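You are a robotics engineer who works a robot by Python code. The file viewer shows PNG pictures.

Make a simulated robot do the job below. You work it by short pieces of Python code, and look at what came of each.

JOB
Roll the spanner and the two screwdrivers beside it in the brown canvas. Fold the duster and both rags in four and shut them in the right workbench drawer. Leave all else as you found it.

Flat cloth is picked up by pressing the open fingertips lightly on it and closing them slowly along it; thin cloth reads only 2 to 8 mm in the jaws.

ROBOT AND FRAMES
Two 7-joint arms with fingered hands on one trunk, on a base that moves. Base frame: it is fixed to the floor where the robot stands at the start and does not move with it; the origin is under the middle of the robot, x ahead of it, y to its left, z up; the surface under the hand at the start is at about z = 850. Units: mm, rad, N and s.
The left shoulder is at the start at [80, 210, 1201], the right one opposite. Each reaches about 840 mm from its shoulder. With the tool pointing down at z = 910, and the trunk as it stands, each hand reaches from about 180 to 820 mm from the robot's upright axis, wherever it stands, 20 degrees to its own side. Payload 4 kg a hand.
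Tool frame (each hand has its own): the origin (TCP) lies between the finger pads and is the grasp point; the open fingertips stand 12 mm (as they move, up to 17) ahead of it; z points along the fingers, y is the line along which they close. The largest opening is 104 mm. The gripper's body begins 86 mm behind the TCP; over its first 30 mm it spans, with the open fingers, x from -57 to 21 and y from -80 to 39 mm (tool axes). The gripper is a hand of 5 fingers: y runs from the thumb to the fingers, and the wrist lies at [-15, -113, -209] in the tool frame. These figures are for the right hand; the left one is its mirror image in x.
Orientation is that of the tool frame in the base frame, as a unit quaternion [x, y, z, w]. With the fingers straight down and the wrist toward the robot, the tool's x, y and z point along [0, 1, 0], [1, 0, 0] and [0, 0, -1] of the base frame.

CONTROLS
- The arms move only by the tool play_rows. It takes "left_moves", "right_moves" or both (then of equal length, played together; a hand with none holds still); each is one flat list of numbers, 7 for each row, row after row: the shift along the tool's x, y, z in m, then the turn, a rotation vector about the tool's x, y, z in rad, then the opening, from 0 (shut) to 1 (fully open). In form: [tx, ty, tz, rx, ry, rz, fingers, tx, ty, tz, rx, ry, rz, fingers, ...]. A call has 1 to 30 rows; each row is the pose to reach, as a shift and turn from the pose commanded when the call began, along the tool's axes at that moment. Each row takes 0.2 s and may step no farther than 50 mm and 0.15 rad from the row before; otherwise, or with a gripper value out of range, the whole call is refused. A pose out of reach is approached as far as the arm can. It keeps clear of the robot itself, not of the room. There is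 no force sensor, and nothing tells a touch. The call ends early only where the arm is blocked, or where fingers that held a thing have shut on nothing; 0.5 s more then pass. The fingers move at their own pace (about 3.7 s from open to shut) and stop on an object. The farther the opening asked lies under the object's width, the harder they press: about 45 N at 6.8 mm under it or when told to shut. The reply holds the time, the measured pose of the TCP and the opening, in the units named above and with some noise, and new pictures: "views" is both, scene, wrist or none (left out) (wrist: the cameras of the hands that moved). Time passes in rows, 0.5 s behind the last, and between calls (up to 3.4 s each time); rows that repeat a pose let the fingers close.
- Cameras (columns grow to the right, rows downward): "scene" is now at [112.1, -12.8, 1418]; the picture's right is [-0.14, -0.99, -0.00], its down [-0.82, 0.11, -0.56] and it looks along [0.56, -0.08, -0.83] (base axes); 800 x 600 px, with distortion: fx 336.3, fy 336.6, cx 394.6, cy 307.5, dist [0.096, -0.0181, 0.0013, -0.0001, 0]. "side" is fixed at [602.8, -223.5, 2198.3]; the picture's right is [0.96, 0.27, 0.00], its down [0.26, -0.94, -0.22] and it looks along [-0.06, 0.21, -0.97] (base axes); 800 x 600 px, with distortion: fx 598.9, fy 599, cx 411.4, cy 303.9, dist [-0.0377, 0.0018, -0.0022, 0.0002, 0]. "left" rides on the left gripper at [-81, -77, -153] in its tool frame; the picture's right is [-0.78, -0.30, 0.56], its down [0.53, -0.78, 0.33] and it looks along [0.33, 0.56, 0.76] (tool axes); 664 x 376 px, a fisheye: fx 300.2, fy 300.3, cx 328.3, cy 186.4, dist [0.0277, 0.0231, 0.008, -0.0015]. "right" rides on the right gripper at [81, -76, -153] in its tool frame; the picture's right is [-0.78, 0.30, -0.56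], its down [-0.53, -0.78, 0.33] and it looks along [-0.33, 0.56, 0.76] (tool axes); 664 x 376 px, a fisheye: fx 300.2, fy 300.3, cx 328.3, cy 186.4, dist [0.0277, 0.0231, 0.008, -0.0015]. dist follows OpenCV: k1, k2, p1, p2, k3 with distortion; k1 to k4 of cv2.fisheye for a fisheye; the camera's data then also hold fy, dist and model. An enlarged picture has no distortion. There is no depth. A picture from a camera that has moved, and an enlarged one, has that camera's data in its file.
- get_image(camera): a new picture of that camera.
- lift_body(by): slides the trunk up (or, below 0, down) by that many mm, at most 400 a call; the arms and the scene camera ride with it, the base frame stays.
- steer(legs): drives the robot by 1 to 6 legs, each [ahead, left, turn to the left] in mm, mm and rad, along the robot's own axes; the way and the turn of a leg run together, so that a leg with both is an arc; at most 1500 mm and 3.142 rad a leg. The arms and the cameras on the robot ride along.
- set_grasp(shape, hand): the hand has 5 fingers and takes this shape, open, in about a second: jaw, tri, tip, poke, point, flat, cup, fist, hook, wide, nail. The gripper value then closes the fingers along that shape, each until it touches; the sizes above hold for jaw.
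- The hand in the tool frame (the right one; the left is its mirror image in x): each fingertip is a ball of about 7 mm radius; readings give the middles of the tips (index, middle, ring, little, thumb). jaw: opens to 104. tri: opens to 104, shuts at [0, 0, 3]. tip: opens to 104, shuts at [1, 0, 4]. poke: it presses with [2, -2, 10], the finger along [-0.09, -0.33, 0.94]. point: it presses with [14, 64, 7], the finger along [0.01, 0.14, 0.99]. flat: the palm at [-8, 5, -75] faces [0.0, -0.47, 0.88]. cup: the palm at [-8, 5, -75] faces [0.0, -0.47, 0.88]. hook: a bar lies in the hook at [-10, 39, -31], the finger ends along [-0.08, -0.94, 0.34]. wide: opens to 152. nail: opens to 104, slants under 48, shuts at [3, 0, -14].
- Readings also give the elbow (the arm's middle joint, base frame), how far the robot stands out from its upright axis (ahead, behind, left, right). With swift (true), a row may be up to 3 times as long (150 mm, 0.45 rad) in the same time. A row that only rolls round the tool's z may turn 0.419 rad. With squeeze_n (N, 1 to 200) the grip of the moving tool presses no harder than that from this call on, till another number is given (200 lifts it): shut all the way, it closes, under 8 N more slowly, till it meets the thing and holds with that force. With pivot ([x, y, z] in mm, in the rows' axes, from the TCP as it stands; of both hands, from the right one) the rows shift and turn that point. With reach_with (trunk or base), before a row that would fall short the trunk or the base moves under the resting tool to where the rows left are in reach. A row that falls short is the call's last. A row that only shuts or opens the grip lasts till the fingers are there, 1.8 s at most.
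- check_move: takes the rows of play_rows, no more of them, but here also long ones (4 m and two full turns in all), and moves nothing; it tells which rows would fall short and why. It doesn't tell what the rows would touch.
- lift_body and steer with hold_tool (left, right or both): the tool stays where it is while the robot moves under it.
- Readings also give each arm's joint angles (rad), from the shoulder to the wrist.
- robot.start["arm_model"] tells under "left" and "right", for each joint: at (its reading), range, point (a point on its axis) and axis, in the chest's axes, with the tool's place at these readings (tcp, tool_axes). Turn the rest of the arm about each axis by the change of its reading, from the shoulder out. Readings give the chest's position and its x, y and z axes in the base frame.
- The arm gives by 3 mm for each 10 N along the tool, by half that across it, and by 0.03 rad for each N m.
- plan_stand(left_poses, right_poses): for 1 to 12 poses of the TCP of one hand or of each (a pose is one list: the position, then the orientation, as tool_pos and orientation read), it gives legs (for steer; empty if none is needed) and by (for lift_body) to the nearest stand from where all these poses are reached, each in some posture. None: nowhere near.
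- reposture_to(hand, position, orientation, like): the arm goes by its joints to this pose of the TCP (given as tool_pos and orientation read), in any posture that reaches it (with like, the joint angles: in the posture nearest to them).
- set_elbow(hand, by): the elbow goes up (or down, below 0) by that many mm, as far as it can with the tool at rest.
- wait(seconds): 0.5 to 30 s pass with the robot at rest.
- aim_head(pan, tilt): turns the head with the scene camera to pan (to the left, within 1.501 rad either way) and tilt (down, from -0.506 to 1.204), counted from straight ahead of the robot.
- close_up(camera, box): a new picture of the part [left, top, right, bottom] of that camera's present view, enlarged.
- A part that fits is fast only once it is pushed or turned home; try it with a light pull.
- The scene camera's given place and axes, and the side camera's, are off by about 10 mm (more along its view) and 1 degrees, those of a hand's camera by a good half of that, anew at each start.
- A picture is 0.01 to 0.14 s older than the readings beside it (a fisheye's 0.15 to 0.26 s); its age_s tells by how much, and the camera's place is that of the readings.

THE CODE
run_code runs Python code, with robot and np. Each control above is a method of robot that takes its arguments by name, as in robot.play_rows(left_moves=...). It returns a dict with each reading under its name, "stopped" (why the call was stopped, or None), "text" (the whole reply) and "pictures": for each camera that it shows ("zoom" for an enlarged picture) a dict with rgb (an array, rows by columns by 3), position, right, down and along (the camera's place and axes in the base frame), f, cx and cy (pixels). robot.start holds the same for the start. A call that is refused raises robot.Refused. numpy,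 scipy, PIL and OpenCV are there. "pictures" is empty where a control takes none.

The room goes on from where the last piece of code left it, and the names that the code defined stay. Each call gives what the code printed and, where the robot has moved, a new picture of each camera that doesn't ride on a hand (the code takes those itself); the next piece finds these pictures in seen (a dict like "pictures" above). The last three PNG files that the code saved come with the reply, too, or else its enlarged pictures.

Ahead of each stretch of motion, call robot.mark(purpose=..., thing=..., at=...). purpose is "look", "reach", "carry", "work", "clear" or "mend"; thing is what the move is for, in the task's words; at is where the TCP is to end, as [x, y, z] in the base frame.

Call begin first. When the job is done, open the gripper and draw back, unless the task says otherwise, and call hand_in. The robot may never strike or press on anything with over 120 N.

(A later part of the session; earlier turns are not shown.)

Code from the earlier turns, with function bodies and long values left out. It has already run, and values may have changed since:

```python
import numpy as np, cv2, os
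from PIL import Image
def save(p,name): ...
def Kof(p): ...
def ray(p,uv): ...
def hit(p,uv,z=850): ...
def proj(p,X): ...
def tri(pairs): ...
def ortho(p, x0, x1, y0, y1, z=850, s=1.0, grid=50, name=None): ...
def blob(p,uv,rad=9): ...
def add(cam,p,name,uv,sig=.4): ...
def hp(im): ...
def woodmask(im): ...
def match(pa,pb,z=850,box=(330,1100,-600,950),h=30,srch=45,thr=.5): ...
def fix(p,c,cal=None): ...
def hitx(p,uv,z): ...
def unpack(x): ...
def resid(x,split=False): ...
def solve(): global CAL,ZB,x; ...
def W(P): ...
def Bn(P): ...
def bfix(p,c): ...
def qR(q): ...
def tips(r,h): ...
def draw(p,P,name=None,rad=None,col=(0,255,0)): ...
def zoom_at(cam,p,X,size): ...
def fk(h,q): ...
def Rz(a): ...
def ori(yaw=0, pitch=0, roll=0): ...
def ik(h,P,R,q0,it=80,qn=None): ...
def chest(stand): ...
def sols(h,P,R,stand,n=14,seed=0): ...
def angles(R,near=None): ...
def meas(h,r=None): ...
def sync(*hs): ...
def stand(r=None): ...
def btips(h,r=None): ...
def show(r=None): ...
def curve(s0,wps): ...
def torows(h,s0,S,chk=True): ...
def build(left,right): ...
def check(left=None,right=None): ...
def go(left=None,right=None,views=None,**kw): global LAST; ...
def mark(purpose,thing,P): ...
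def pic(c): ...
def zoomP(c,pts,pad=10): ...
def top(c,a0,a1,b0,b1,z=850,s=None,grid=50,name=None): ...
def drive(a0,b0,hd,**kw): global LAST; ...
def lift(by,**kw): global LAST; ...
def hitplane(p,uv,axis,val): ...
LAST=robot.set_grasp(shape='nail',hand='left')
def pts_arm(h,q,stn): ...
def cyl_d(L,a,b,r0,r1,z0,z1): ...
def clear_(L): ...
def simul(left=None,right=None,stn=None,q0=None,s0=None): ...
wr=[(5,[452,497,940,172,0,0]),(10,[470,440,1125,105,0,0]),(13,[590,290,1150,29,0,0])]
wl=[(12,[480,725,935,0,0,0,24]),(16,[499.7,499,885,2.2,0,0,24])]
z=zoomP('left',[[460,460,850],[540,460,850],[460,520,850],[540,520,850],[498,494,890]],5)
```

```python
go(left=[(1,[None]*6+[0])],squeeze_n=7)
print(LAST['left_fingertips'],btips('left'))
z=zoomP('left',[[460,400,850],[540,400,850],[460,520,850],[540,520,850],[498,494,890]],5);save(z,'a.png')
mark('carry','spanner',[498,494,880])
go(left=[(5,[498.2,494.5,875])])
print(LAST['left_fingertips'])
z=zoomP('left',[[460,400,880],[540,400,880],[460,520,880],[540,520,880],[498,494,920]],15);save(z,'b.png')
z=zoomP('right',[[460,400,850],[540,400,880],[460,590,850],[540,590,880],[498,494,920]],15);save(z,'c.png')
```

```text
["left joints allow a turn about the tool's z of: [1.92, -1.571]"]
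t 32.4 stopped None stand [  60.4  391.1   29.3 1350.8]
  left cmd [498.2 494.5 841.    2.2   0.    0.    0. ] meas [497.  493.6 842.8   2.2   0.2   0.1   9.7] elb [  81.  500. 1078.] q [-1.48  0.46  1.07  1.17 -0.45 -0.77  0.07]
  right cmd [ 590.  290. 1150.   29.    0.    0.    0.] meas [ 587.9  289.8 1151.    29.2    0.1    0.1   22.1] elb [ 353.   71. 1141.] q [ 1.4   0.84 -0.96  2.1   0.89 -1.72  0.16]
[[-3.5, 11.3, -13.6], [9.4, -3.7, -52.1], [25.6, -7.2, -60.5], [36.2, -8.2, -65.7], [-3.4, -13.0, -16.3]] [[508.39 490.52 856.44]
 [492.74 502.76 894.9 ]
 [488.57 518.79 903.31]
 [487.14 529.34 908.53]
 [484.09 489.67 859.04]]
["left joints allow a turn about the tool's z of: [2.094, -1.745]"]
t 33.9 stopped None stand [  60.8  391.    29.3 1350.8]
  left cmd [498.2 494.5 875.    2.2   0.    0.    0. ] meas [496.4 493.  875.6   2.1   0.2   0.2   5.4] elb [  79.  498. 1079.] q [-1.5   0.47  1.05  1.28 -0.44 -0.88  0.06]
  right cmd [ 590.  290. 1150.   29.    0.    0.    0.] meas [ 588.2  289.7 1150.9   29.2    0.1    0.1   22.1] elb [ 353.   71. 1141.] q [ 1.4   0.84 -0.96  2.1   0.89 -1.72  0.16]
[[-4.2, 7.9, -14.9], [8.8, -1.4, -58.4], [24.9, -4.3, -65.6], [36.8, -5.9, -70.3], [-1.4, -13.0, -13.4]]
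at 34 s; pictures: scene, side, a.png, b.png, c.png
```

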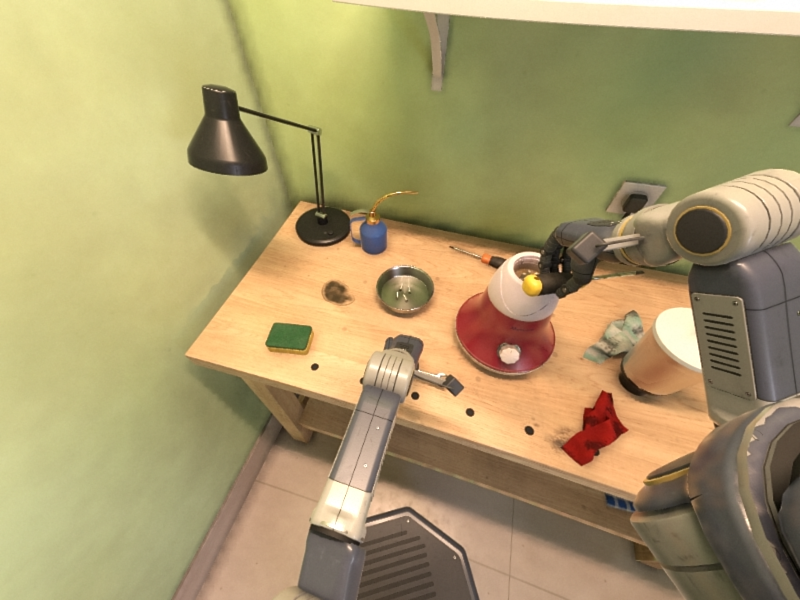

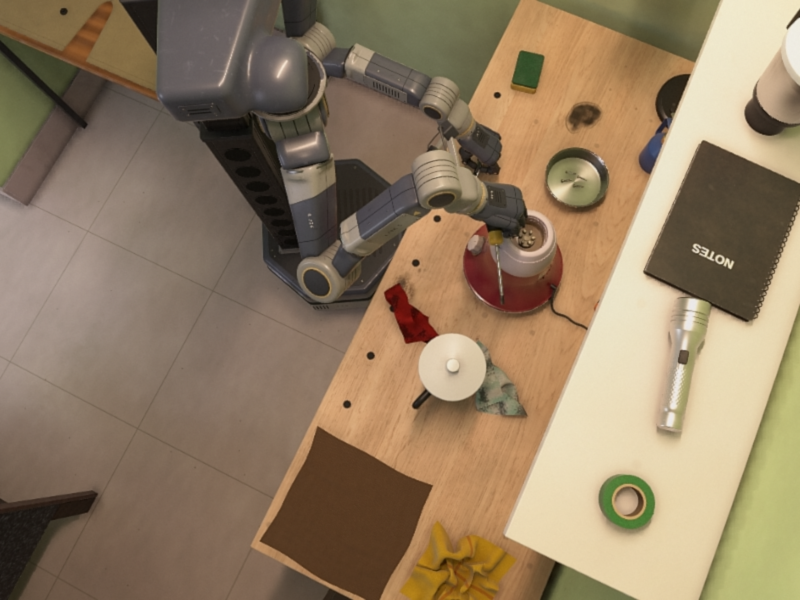

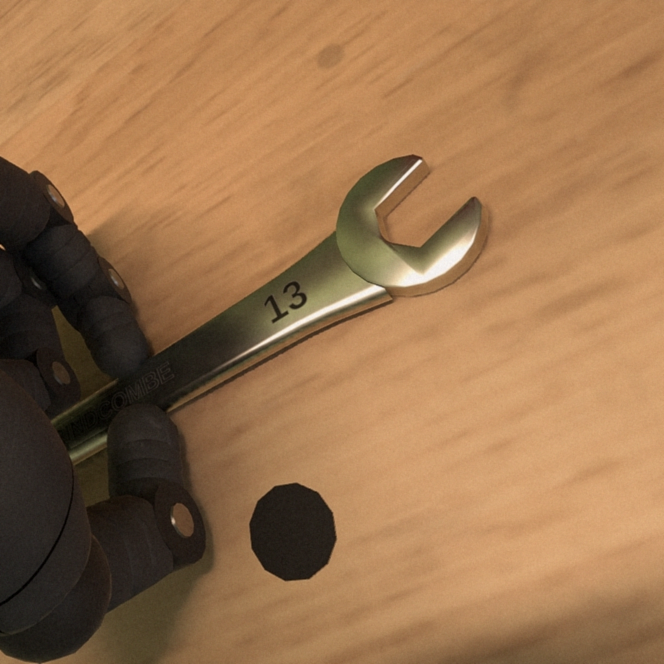

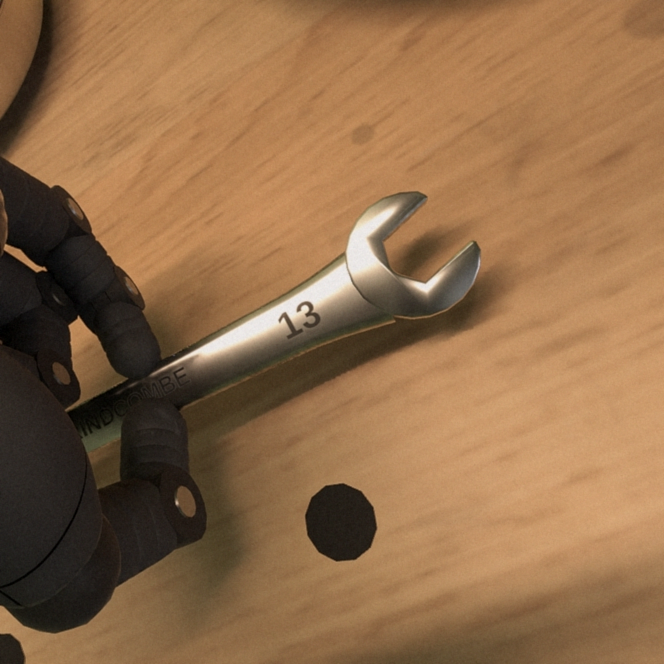

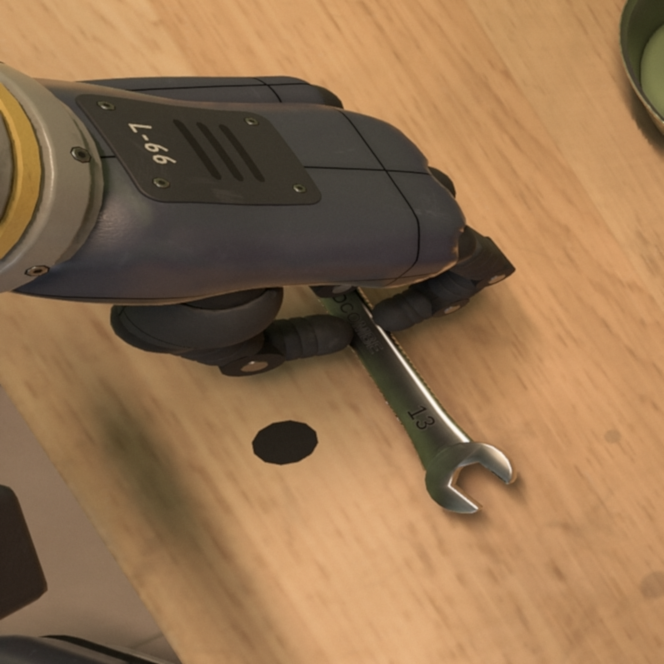

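```python
zr=z
zl=zoomP('left',[[460,400,880],[540,400,880],[460,520,880],[540,520,880],[498,494,920]],15)
print('jaw tip far',tri([(zl,(424,193)),(zr,(514,477))]),'jaw tip near',tri([(zl,(473,242)),(zr,(477,509))]),'13',tri([(zl,(299,320)),(zr,(421,417))]))
zs=zoomP('scene',[[470,400,850],[540,400,880],[470,590,850],[540,590,880]],10);save(zs,'a.png')
zd=zoomP('side',[[470,400,850],[540,400,880],[470,590,850],[540,590,880]],20);save(zd,'b.png')
zl2=zoomP('left',[[480,480,890],[515,480,890],[480,505,890],[515,505,890]],20);save(zl2,'c.png')
print(btips('left'))
```

```text
jaw tip far (array([509.7, 410.2, 874.8]), [0.3, 0.3]) jaw tip near (array([494. , 406.1, 870.5]), [0.7, 0.7]) 13 (array([494.6, 448.7, 878.8]), [0.6, 0.6])
[[504.41 489.05 890.51]
 [494.53 501.57 934.02]
 [491.03 517.53 941.26]
 [488.99 529.35 945.99]
 [483.42 491.09 888.96]]
at 34 s; pictures: a.png, b.png, c.png
```

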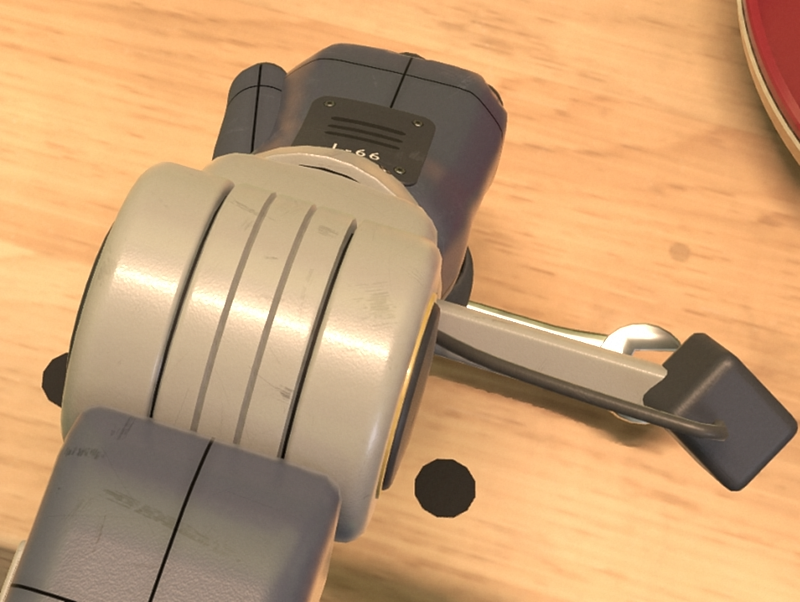

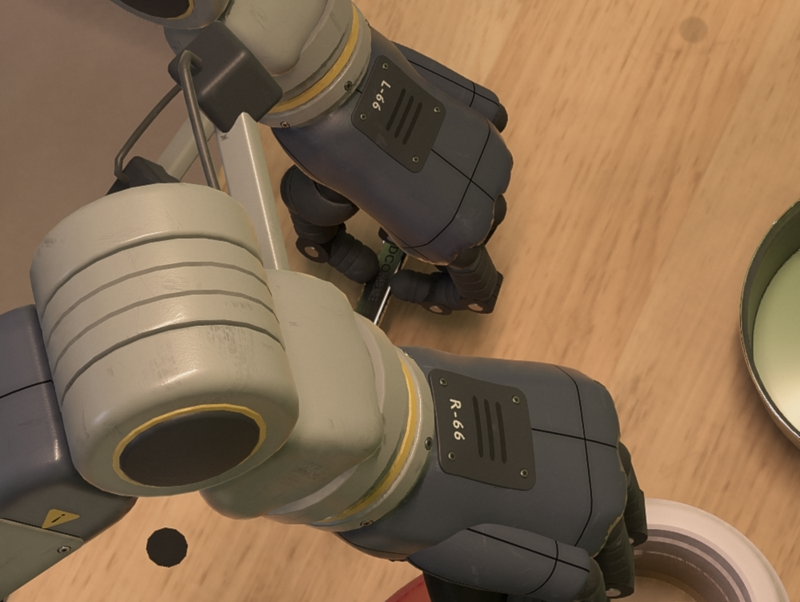

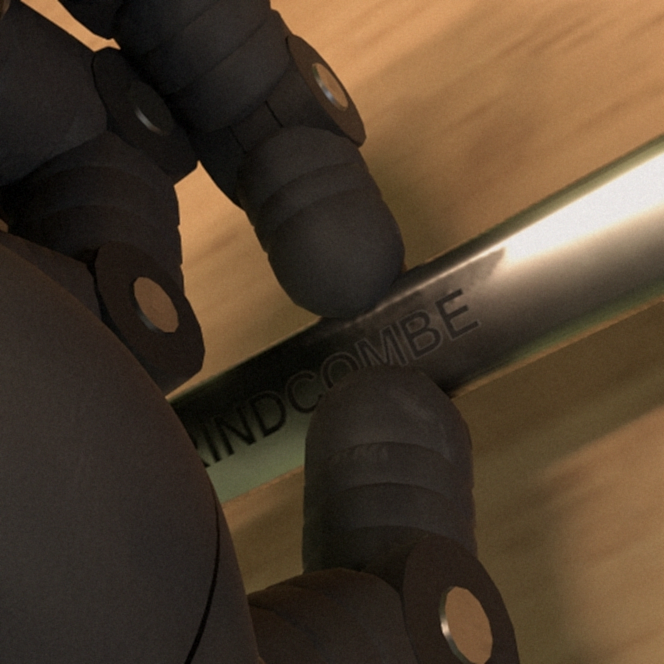

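```python
top('side',390,740,-500,-170,z=851,s=2.6,grid=50,name='a.png')
top('side',700,960,-480,-230,z=855,s=3.4,grid=50,name='b.png')
top('right',400,860,-80,220,z=855,s=2.2,grid=50,name='c.png');
```

```text
at 34 s; pictures: a.png, b.png, c.png
```

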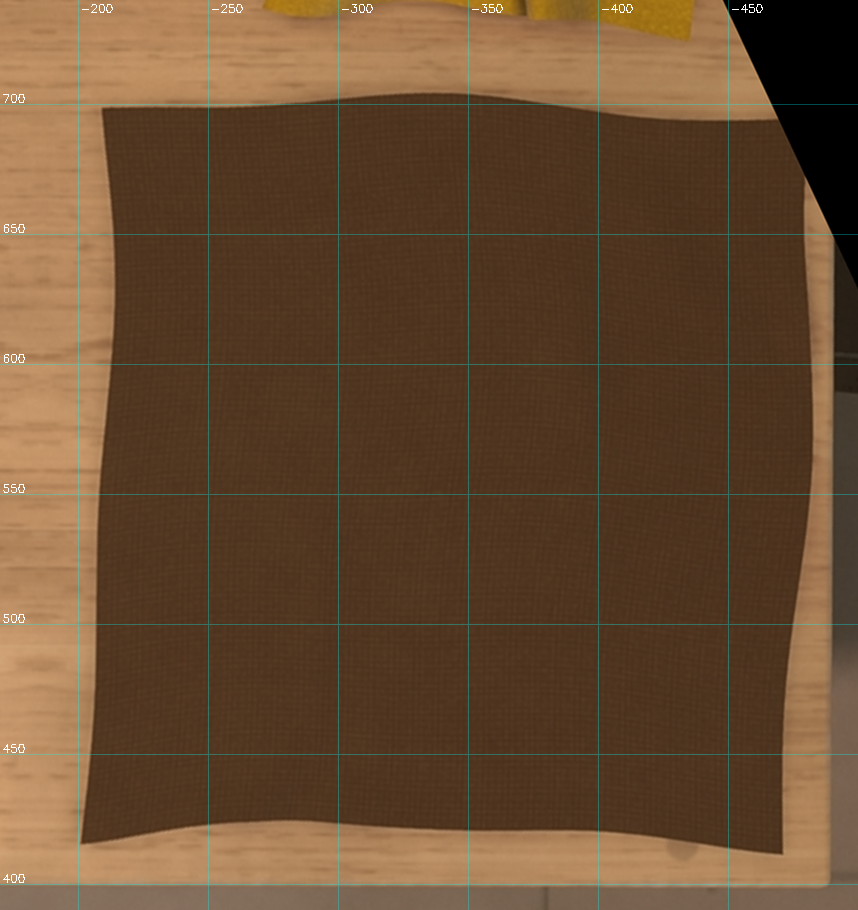

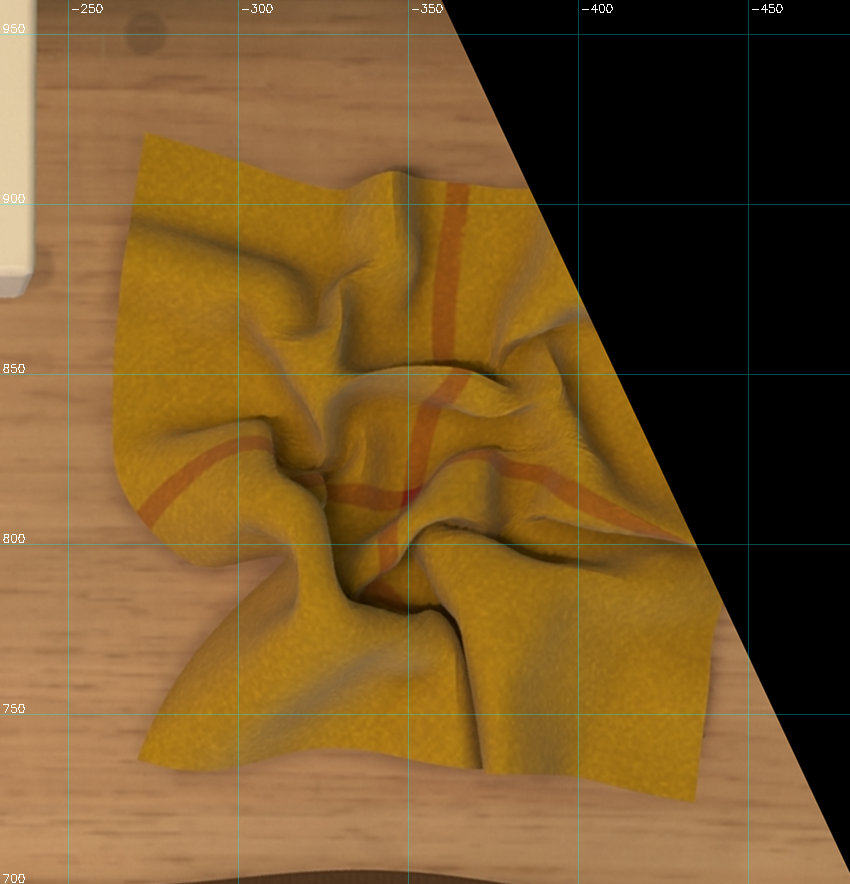

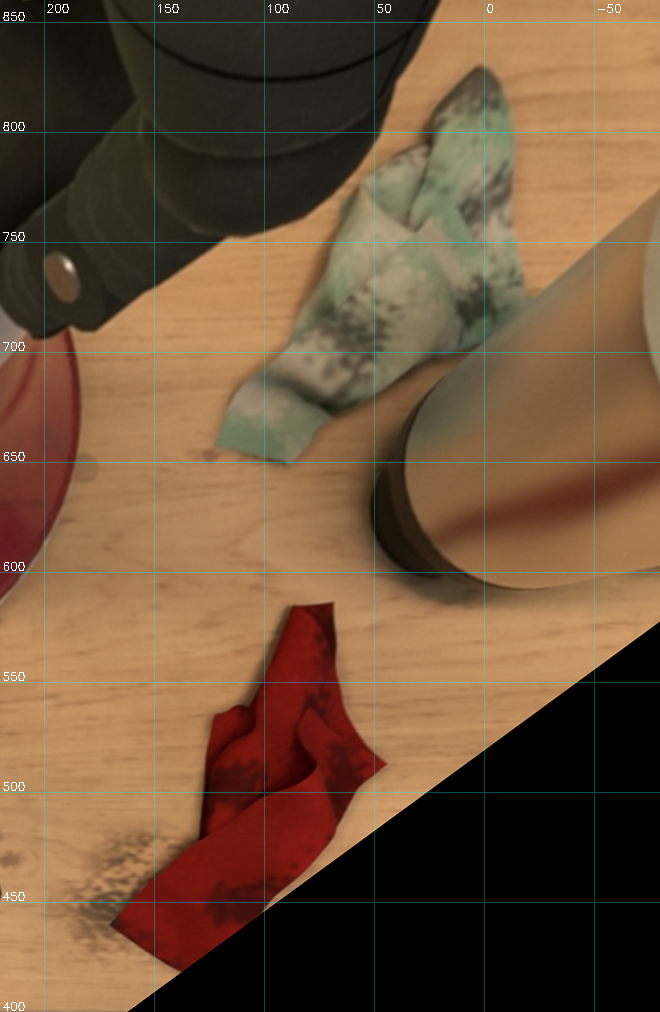

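```python
mark('carry','spanner',[468,-341,845])
go(left=[(7,[440,494,915,8,0,0])])
drive(62,-225,0)
print(LAST['left_fingertips'])
save(pic('left'),'a.png')
```

```text
["left joints allow a turn about the tool's z of: [3.316, -2.618]"]
t 35.7 stopped None stand [  60.7  391.4   29.3 1350.8]
  left cmd [440. 494. 915.   8.   0.   0.   0.] meas [438.3 492.6 915.8   7.8  -0.2  -0.1   5.9] elb [  36.  552. 1057.] q [-1.65  0.25  0.9   1.58 -0.42 -1.13  0.39]
  right cmd [ 590.  290. 1150.   29.    0.    0.    0.] meas [ 588.3  289.9 1150.7   29.1    0.1    0.1   22.4] elb [ 353.   71. 1141.] q [ 1.41  0.84 -0.96  2.1   0.89 -1.72  0.16]
t 39.6 stopped None stand [  68.3 -221.6    0.3 1350.8]
  left cmd [ 448.2 -316.8  915.6  -21.4   -0.2   -0.1    0. ] meas [ 448.2 -316.8  915.6  -21.4   -0.2   -0.1    5.1] elb [ 124.  -71. 1057.] q [-1.64  0.25  0.9   1.58 -0.42 -1.13  0.38]
  right cmd [ 480.  -566.7 1151.1    0.1    0.2    0.     0. ] meas [ 480.  -566.7 1151.1    0.1    0.2    0.    22.4] elb [ 169. -645. 1142.] q [ 1.4   0.84 -0.96  2.1   0.89 -1.72  0.16]
, 1142.0]
trunk travel left (down, up): [-726.0, 114.0]
robot x, y, heading: [31.2, -228.8, -0.15]
stands out: [470.0, 270.0, 280.0, 500.0]
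chest position: [33.2, -229.5, 1350.8]
chest axes: [[0.9891, -0.1473, -0.0021], [0.1473, 0.9891, 0.0004], [0.002, -0.0007, 1.0]]
head pan, tilt: [-0.199, 0.948]
[[-4.1, 9.5, -11.9], [8.9, -1.6, -58.6], [24.9, -4.3, -65.6], [36.8, -5.9, -70.3], [-1.9, -13.5, -15.0]]
at 40 s; pictures: scene, side, a.png
```

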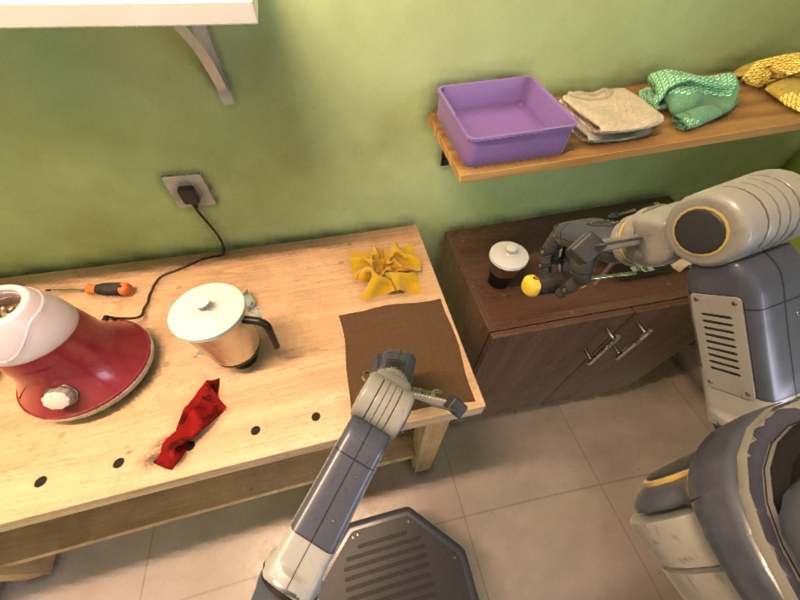

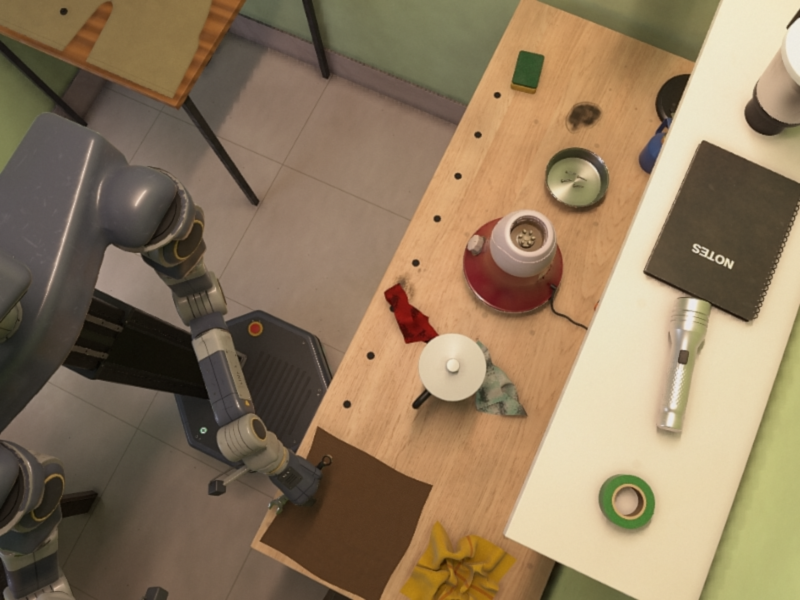

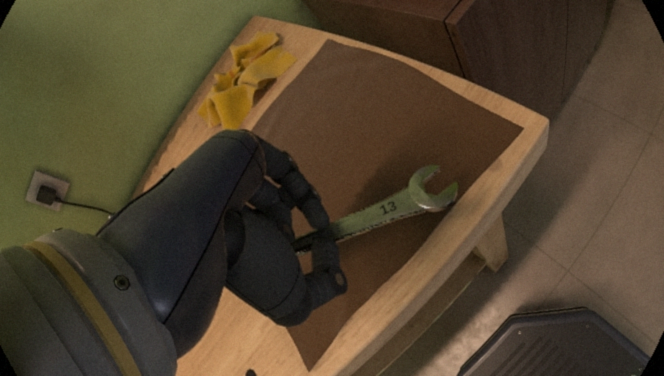

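```python
box=[[400,-410,900],[500,-410,900],[400,-220,940],[500,-220,940]]
za=zoomP('side',box,15);save(za,'a.png')
zb=zoomP('left',[[400,-410,900],[470,-410,900],[420,-320,930],[480,-320,930]],25);save(zb,'b.png')
zc=zoomP('scene',[[450,-500,1150],[520,-500,1150],[450,-750,1130],[520,-750,1130]],25);save(zc,'c.png')
zd=zoomP('right',[[440,-500,1150],[520,-500,1150],[450,-750,1130],[520,-750,1130]],25);save(zd,'d.png')
Image.fromarray(np.hstack([cv2.resize(zc['rgb'],(800,int(800*zc['rgb'].shape[0]/zc['rgb'].shape[1])))[:664] if False else np.pad(zc['rgb'],((0,664-zc['rgb'].shape[0]),(0,0),(0,0))),zd['rgb']])).save('c.png');os.remove('d.png')
print(btips('left'),btips('right'))
```

```text
[[ 455.62 -324.03  927.47]
 [ 450.22 -307.83  974.18]
 [ 453.57 -291.94  981.15]
 [ 456.44 -280.28  985.83]
 [ 435.02 -313.6   930.65]] [[ 499.1  -560.41 1146.56]
 [ 499.44 -577.71 1147.15]
 [ 495.96 -593.22 1150.74]
 [ 495.46 -608.42 1162.93]
 [ 458.01 -566.5  1148.24]]
at 40 s; pictures: a.png, b.png, c.png
```

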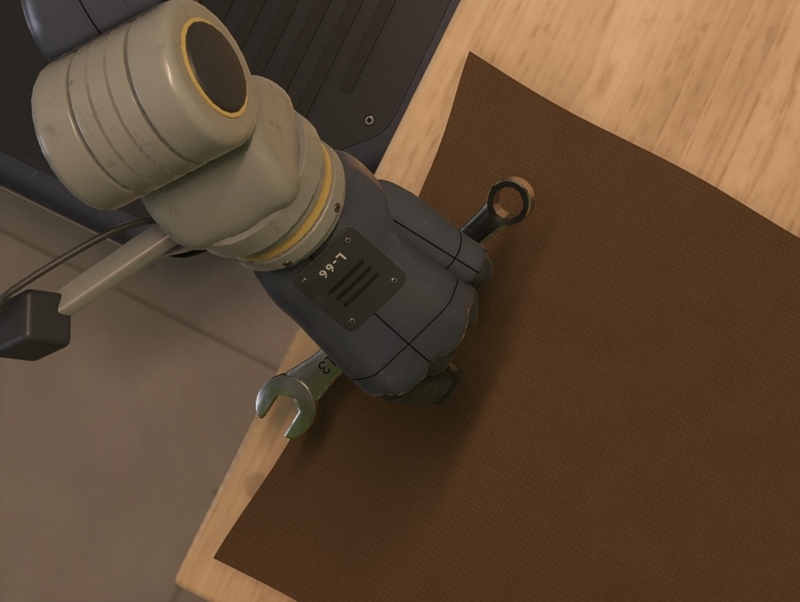

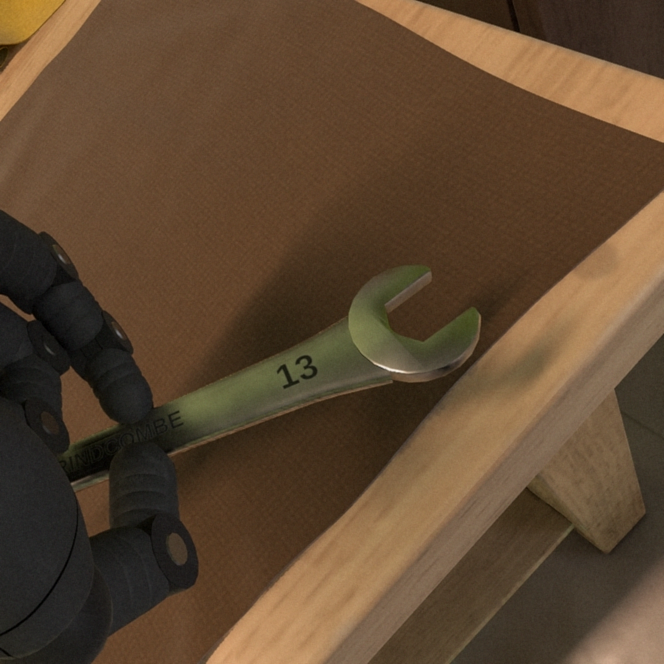

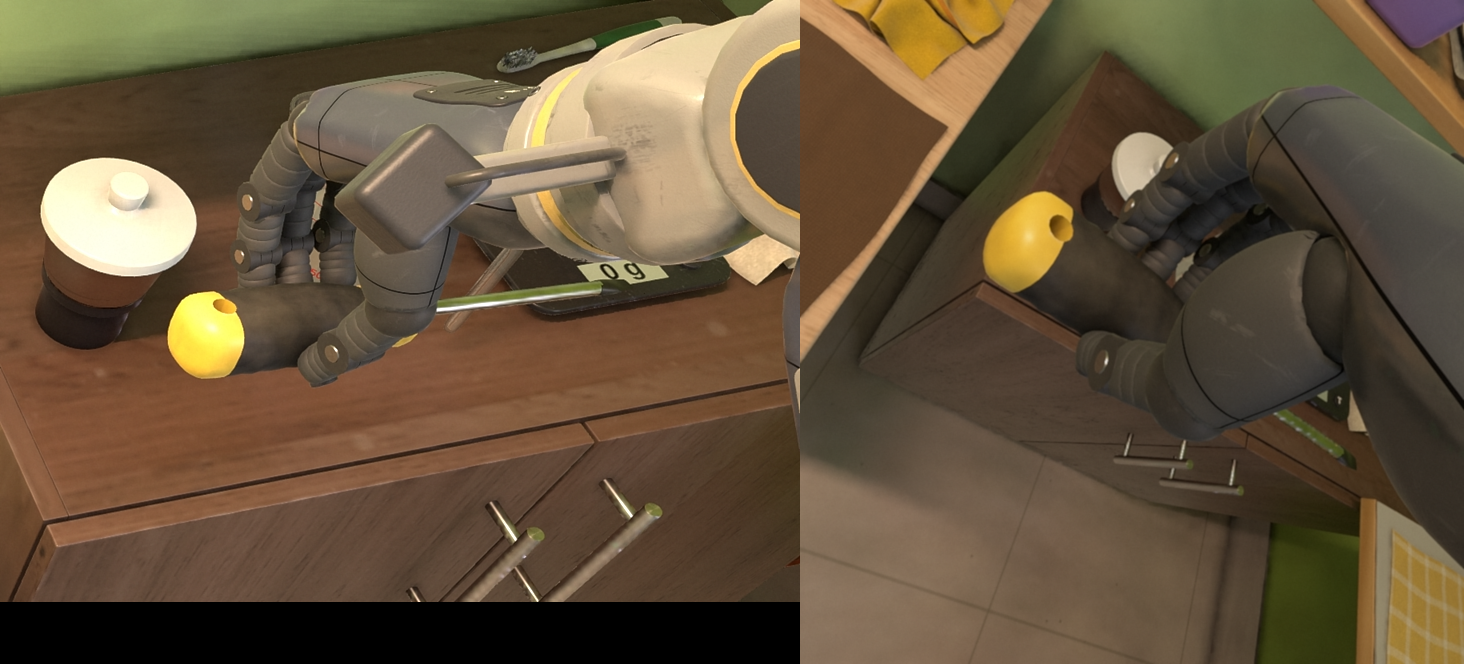

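```python
print('jaw far',tri([(za,(291,437)),(zb,(430,268))]),'near',tri([(za,(263,417)),(zb,(473,308))]))
print('ring',hit(za,[(509,201)],945),hit(za,[(509,201)],930))
print('shaft end',tri([(zc,(602,288)),(zd,(1339-800,452))]),'hole',tri([(zc,(224,304)),(zd,(1061-800,228))]))
```

```text
jaw far (array([ 427.6, -396. ,  899.4]), [0.6, 0.6]) near (array([ 411.6, -392.9,  901.7]), [0.4, 0.4])
ring [[ 478.6 -249.9  945. ]] [[ 476.7 -251.3  930. ]]
shaft end (array([ 479.2, -716.5, 1131.2]), [0.8, 0.8]) hole (array([ 481.6, -531. , 1163. ]), [0.0, 0.0])
at 40 s; pictures: none, as the robot has not moved
```

```python
go(left=[(6,[463,-341,875,-1.5,0,-8]),(5,[464,-342,845.5,-1.5,0,-4])])
print(btips('left'))
mark('clear','spanner',[460,-200,960])
go(left=[(1,[None]*6+[24])])
save(pic('left'),'a.png')
wl=[(4,[464,-340,885,-1.5,0,-2,24]),(9,[450,-60,960,0,0,0,52])]
wr=[(4,[482,-540,1110,0,0,0]),(9,[500,-320,930,-1.3,0,0]),(4,[503,-285,885,-1.3,0,0]),(3,[503,-284.5,868.5,-1.3,0,0])]
simul(wl,wr);check(wl,wr)
```

```text
["left joints allow a turn about the tool's z of: [2.618, -1.571]"]
t 42.2 stopped None stand [  67.4 -223.1    0.3 1351.2]
  left cmd [ 464.  -342.   845.5   -1.5    0.    -4.     0. ] meas [ 463.5 -343.6  847.2   -1.4    0.    -4.1    6.2] elb [ 136.  -98. 1064.] q [-1.52  0.34  0.76  1.23 -0.7  -1.    0.96]
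  right cmd [ 480.  -566.7 1151.1    0.1    0.2    0.     0. ] meas [ 479.1 -568.4 1150.9   -0.     0.2    0.    22.4] elb [ 168. -645. 1142.] q [ 1.41  0.84 -0.96  2.1   0.89 -1.72  0.16]
[[ 473.05 -347.09  860.87]
 [ 462.23 -330.55  905.02]
 [ 459.94 -314.03  910.87]
 [ 458.64 -301.79  914.71]
 [ 449.89 -345.4   862.38]]
["left joints allow a turn about the tool's z of: [2.618, -1.571]"]
t 43.6 stopped None stand [  67.7 -223.3    0.3 1351.1]
  left cmd [ 464.  -342.   845.5   -1.5    0.    -4.    24. ] meas [ 463.6 -343.1  845.6   -1.4   -0.    -4.    24.8] elb [ 136.  -97. 1064.] q [-1.52  0.34  0.76  1.22 -0.7  -0.99  0.96]
  right cmd [ 480.  -566.7 1151.1    0.1    0.2    0.     0. ] meas [ 479.3 -568.6 1150.8   -0.     0.1    0.1   22.4] elb [ 168. -645. 1142.] q [ 1.41  0.84 -0.96  2.1   0.89 -1.72  0.16]
left err 0.0 margin 0.3 {'jar': 66, 'bench': 40} q [-1.41 -0.46  0.92  2.09 -0.   -1.25  0.64] elb [ 105.  129. 1088.]
right err 0.0 margin 0.31 {'bench': 58} q [ 1.41  0.02 -1.94  1.6  -0.35 -1.05  0.65] elb [ 131. -449. 1052.]
arm-arm 56
20 rows every row is in reach
left fingertips at the last pose, as now bent (base frame): [[453.0, -134.0, 974.0], [432.0, -120.0, 1008.0], [432.0, -104.0, 1016.0], [433.0, -92.0, 1024.0], [414.0, -129.0, 975.0]]
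right fingertips at the last pose, as now bent (base frame): [[472.0, -358.0, 864.0], [469.0, -375.0, 864.0], [463.0, -391.0, 868.0], [460.0, -406.0, 880.0], [431.0, -357.0, 865.0]]
at 44 s; pictures: scene, side, a.png
```

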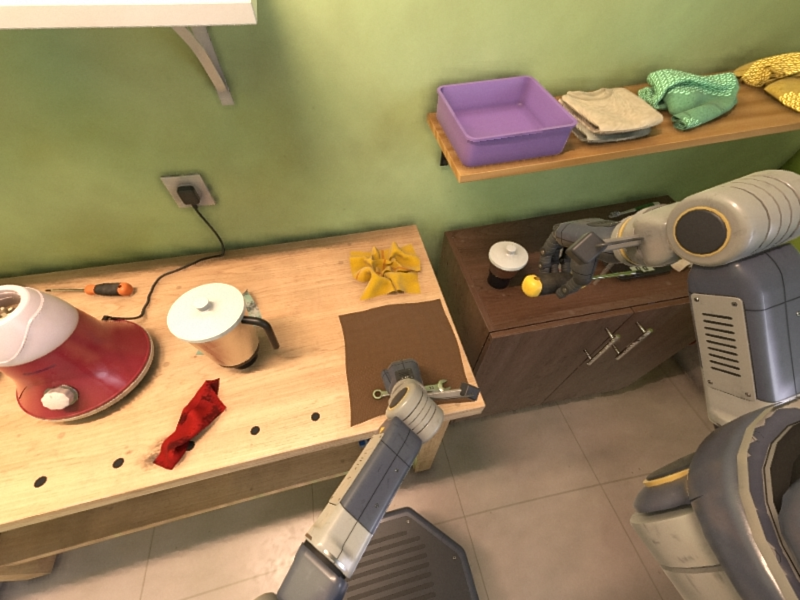

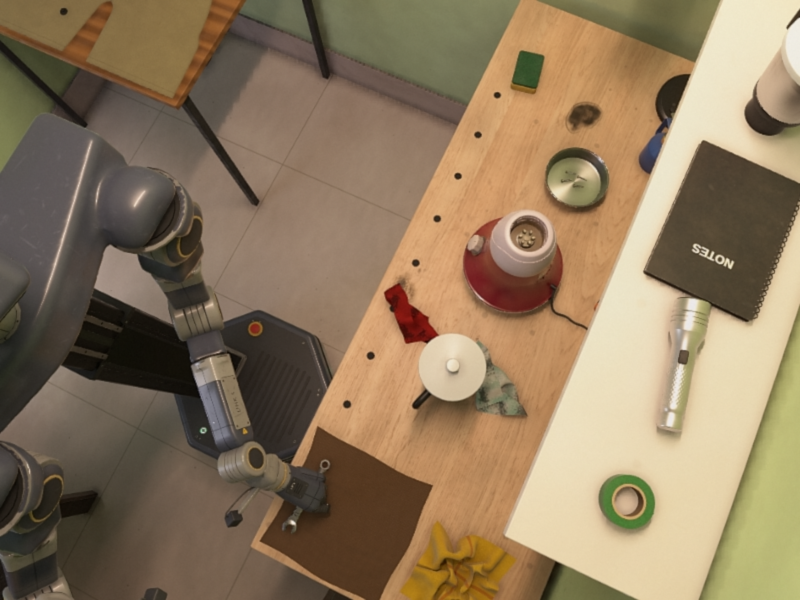

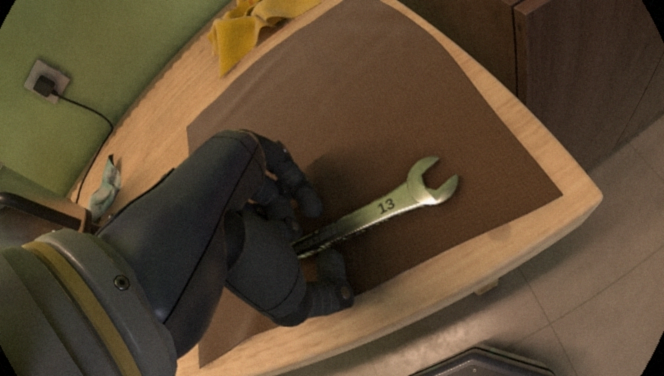

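```python
wl=[(4,[464,-340,885,-1.5,0,-2,24]),(7,[490,-170,1030,0,0,0,42]),(7,[540,-80,1150,8,0,-6,58])]
simul(wl,wr);check(wl,wr)
mark('carry','yellow screwdriver',[503,-284.5,868.5])
go(wl,wr)
print(btips('right'))
top('side',400,620,-500,-190,z=858,s=3,grid=20,name='a.png');save(pic('right'),'b.png')
```

```text
left err 0.0 margin 0.21 {'jar': 70, 'bench': 39} q [-0.87  0.78  0.85  2.03 -0.55 -1.8  -0.2 ] elb [ 264. -173. 1128.]
right err 0.0 margin 0.31 {'bench': 58} q [ 1.41  0.02 -1.94  1.6  -0.35 -1.05  0.65] elb [ 131. -449. 1052.]
arm-arm -6
20 rows every row is in reach
left fingertips at the last pose, as now bent (base frame): [[539.0, -164.0, 1165.0], [516.0, -149.0, 1197.0], [514.0, -132.0, 1203.0], [514.0, -120.0, 1210.0], [500.0, -164.0, 1166.0]]
right fingertips at the last pose, as now bent (base frame): [[472.0, -358.0, 864.0], [469.0, -375.0, 864.0], [463.0, -391.0, 868.0], [460.0, -406.0, 880.0], [431.0, -357.0, 865.0]]
["left joints allow a turn about the tool's z of: [0.698, -3.142]", "right joints allow a turn about the tool's z of: [0.698, -3.84]"]
t 48.7 stopped None stand [  68.  -221.4    0.3 1351.1]
  left cmd [ 540.  -80. 1150.    8.    0.   -6.   58.] meas [ 539.2  -80.3 1150.6    7.9   -0.1   -6.    57.8] elb [ 263. -172. 1128.] q [-0.87  0.78  0.84  2.04 -0.56 -1.81 -0.2 ]
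  right cmd [ 503.  -284.5  868.5   -1.3    0.     0.     0. ] meas [ 503.  -285.9  868.8   -1.3   -0.2   -0.    22.1] elb [ 134. -458. 1052.] q [ 1.35  0.06 -1.9   1.61 -0.33 -1.06  0.68]
[[ 522.24 -280.18  864.14]
 [ 522.13 -297.48  864.75]
 [ 518.05 -314.39  868.46]
 [ 517.36 -328.17  881.37]
 [ 481.01 -285.21  866.06]]
at 49 s; pictures: scene, side, a.png, b.png
```

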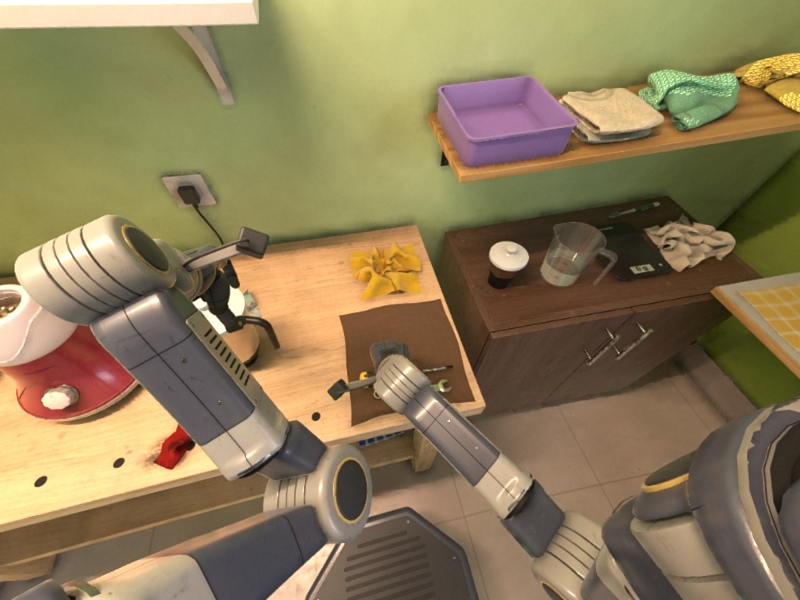

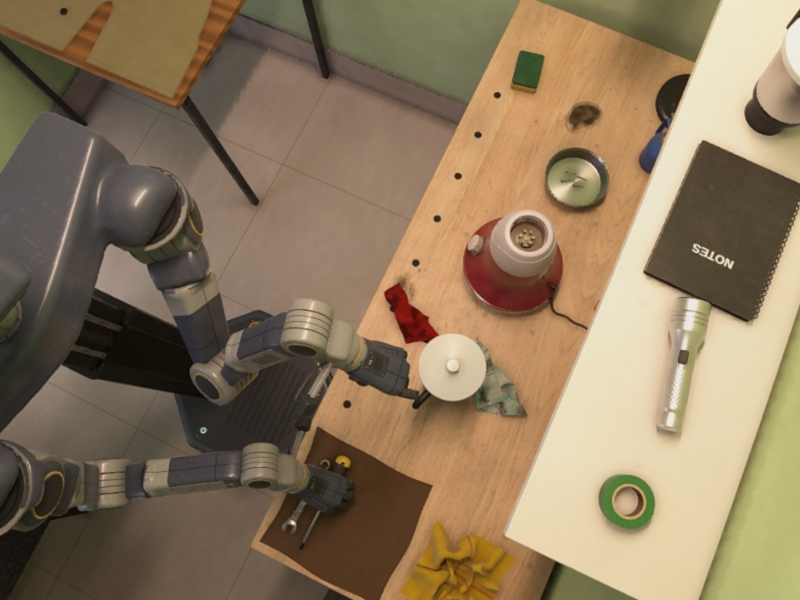

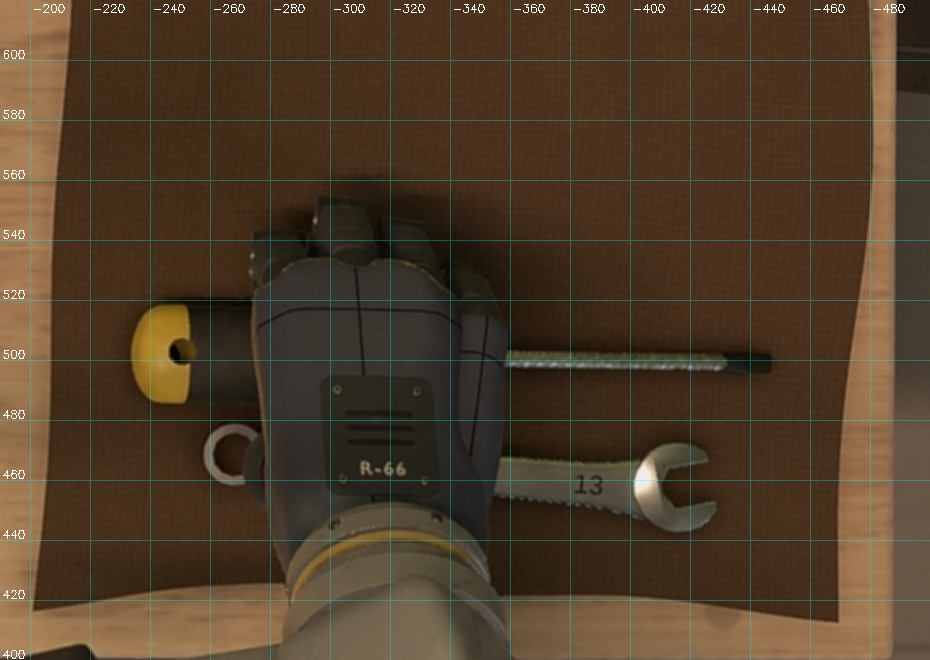

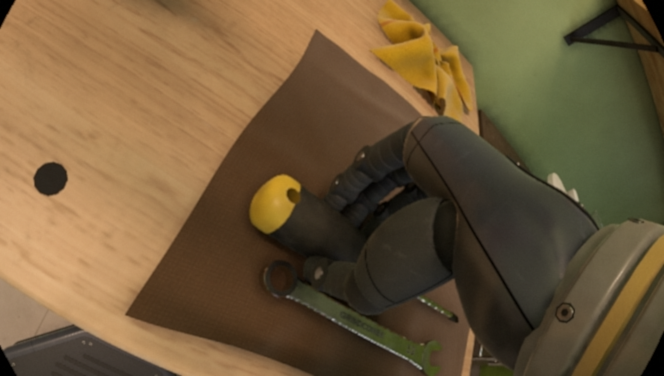

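```python
mark('clear','yellow screwdriver',[460,-470,960])
go(right=[(1,[None]*6+[40])])
go(right=[(4,[503,-287,905,-1.3,0,0,44]),(7,[460,-480,950,0,0,0,44])])
top('side',400,620,-500,-190,z=858,s=3,grid=20,name='a.png')
s3=pic('scene')
z=robot.close_up(camera='scene',box=[620,180,800,380])['pictures']['zoom'];save(z,'b.png')
z=bfix(robot.close_up(camera='scene',box=[230,400,470,560])['pictures']['zoom'],'scene');save(z,'c.png')
```

```text
["right joints allow a turn about the tool's z of: [0.698, -3.84]"]
t 49.9 stopped None stand [  68.1 -221.5    0.3 1351.1]
  left cmd [ 540.  -80. 1150.    8.    0.   -6.   58.] meas [ 539.2  -80.6 1150.6    7.9   -0.1   -6.    57.8] elb [ 263. -172. 1128.] q [-0.87  0.78  0.84  2.04 -0.56 -1.81 -0.2 ]
  right cmd [ 503.  -284.5  868.5   -1.3    0.     0.    40. ] meas [ 503.  -286.4  868.5   -1.3   -0.2   -0.    39.4] elb [ 134. -458. 1052.] q [ 1.35  0.06 -1.9   1.61 -0.33 -1.06  0.68]
["right joints allow a turn about the tool's z of: [1.396, -0.698]"]
t 52.9 stopped None stand [  67.9 -222.7    0.3 1350.3]
  left cmd [ 540.  -80. 1150.    8.    0.   -6.   58.] meas [ 539.1  -81.4 1150.7    7.9   -0.1   -6.    57.8] elb [ 264. -173. 1127.] q [-0.87  0.78  0.84  2.04 -0.56 -1.81 -0.2 ]
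  right cmd [ 460. -480.  950.    0.    0.    0.   44.] meas [ 459.4 -482.3  949.7   -0.     0.1    0.1   43.2] elb [ 105. -678. 1185.] q [ 1.68  0.95 -2.14  2.03  0.32 -0.93  0.78]
at 53 s; pictures: scene, side, a.png, b.png, c.png
```

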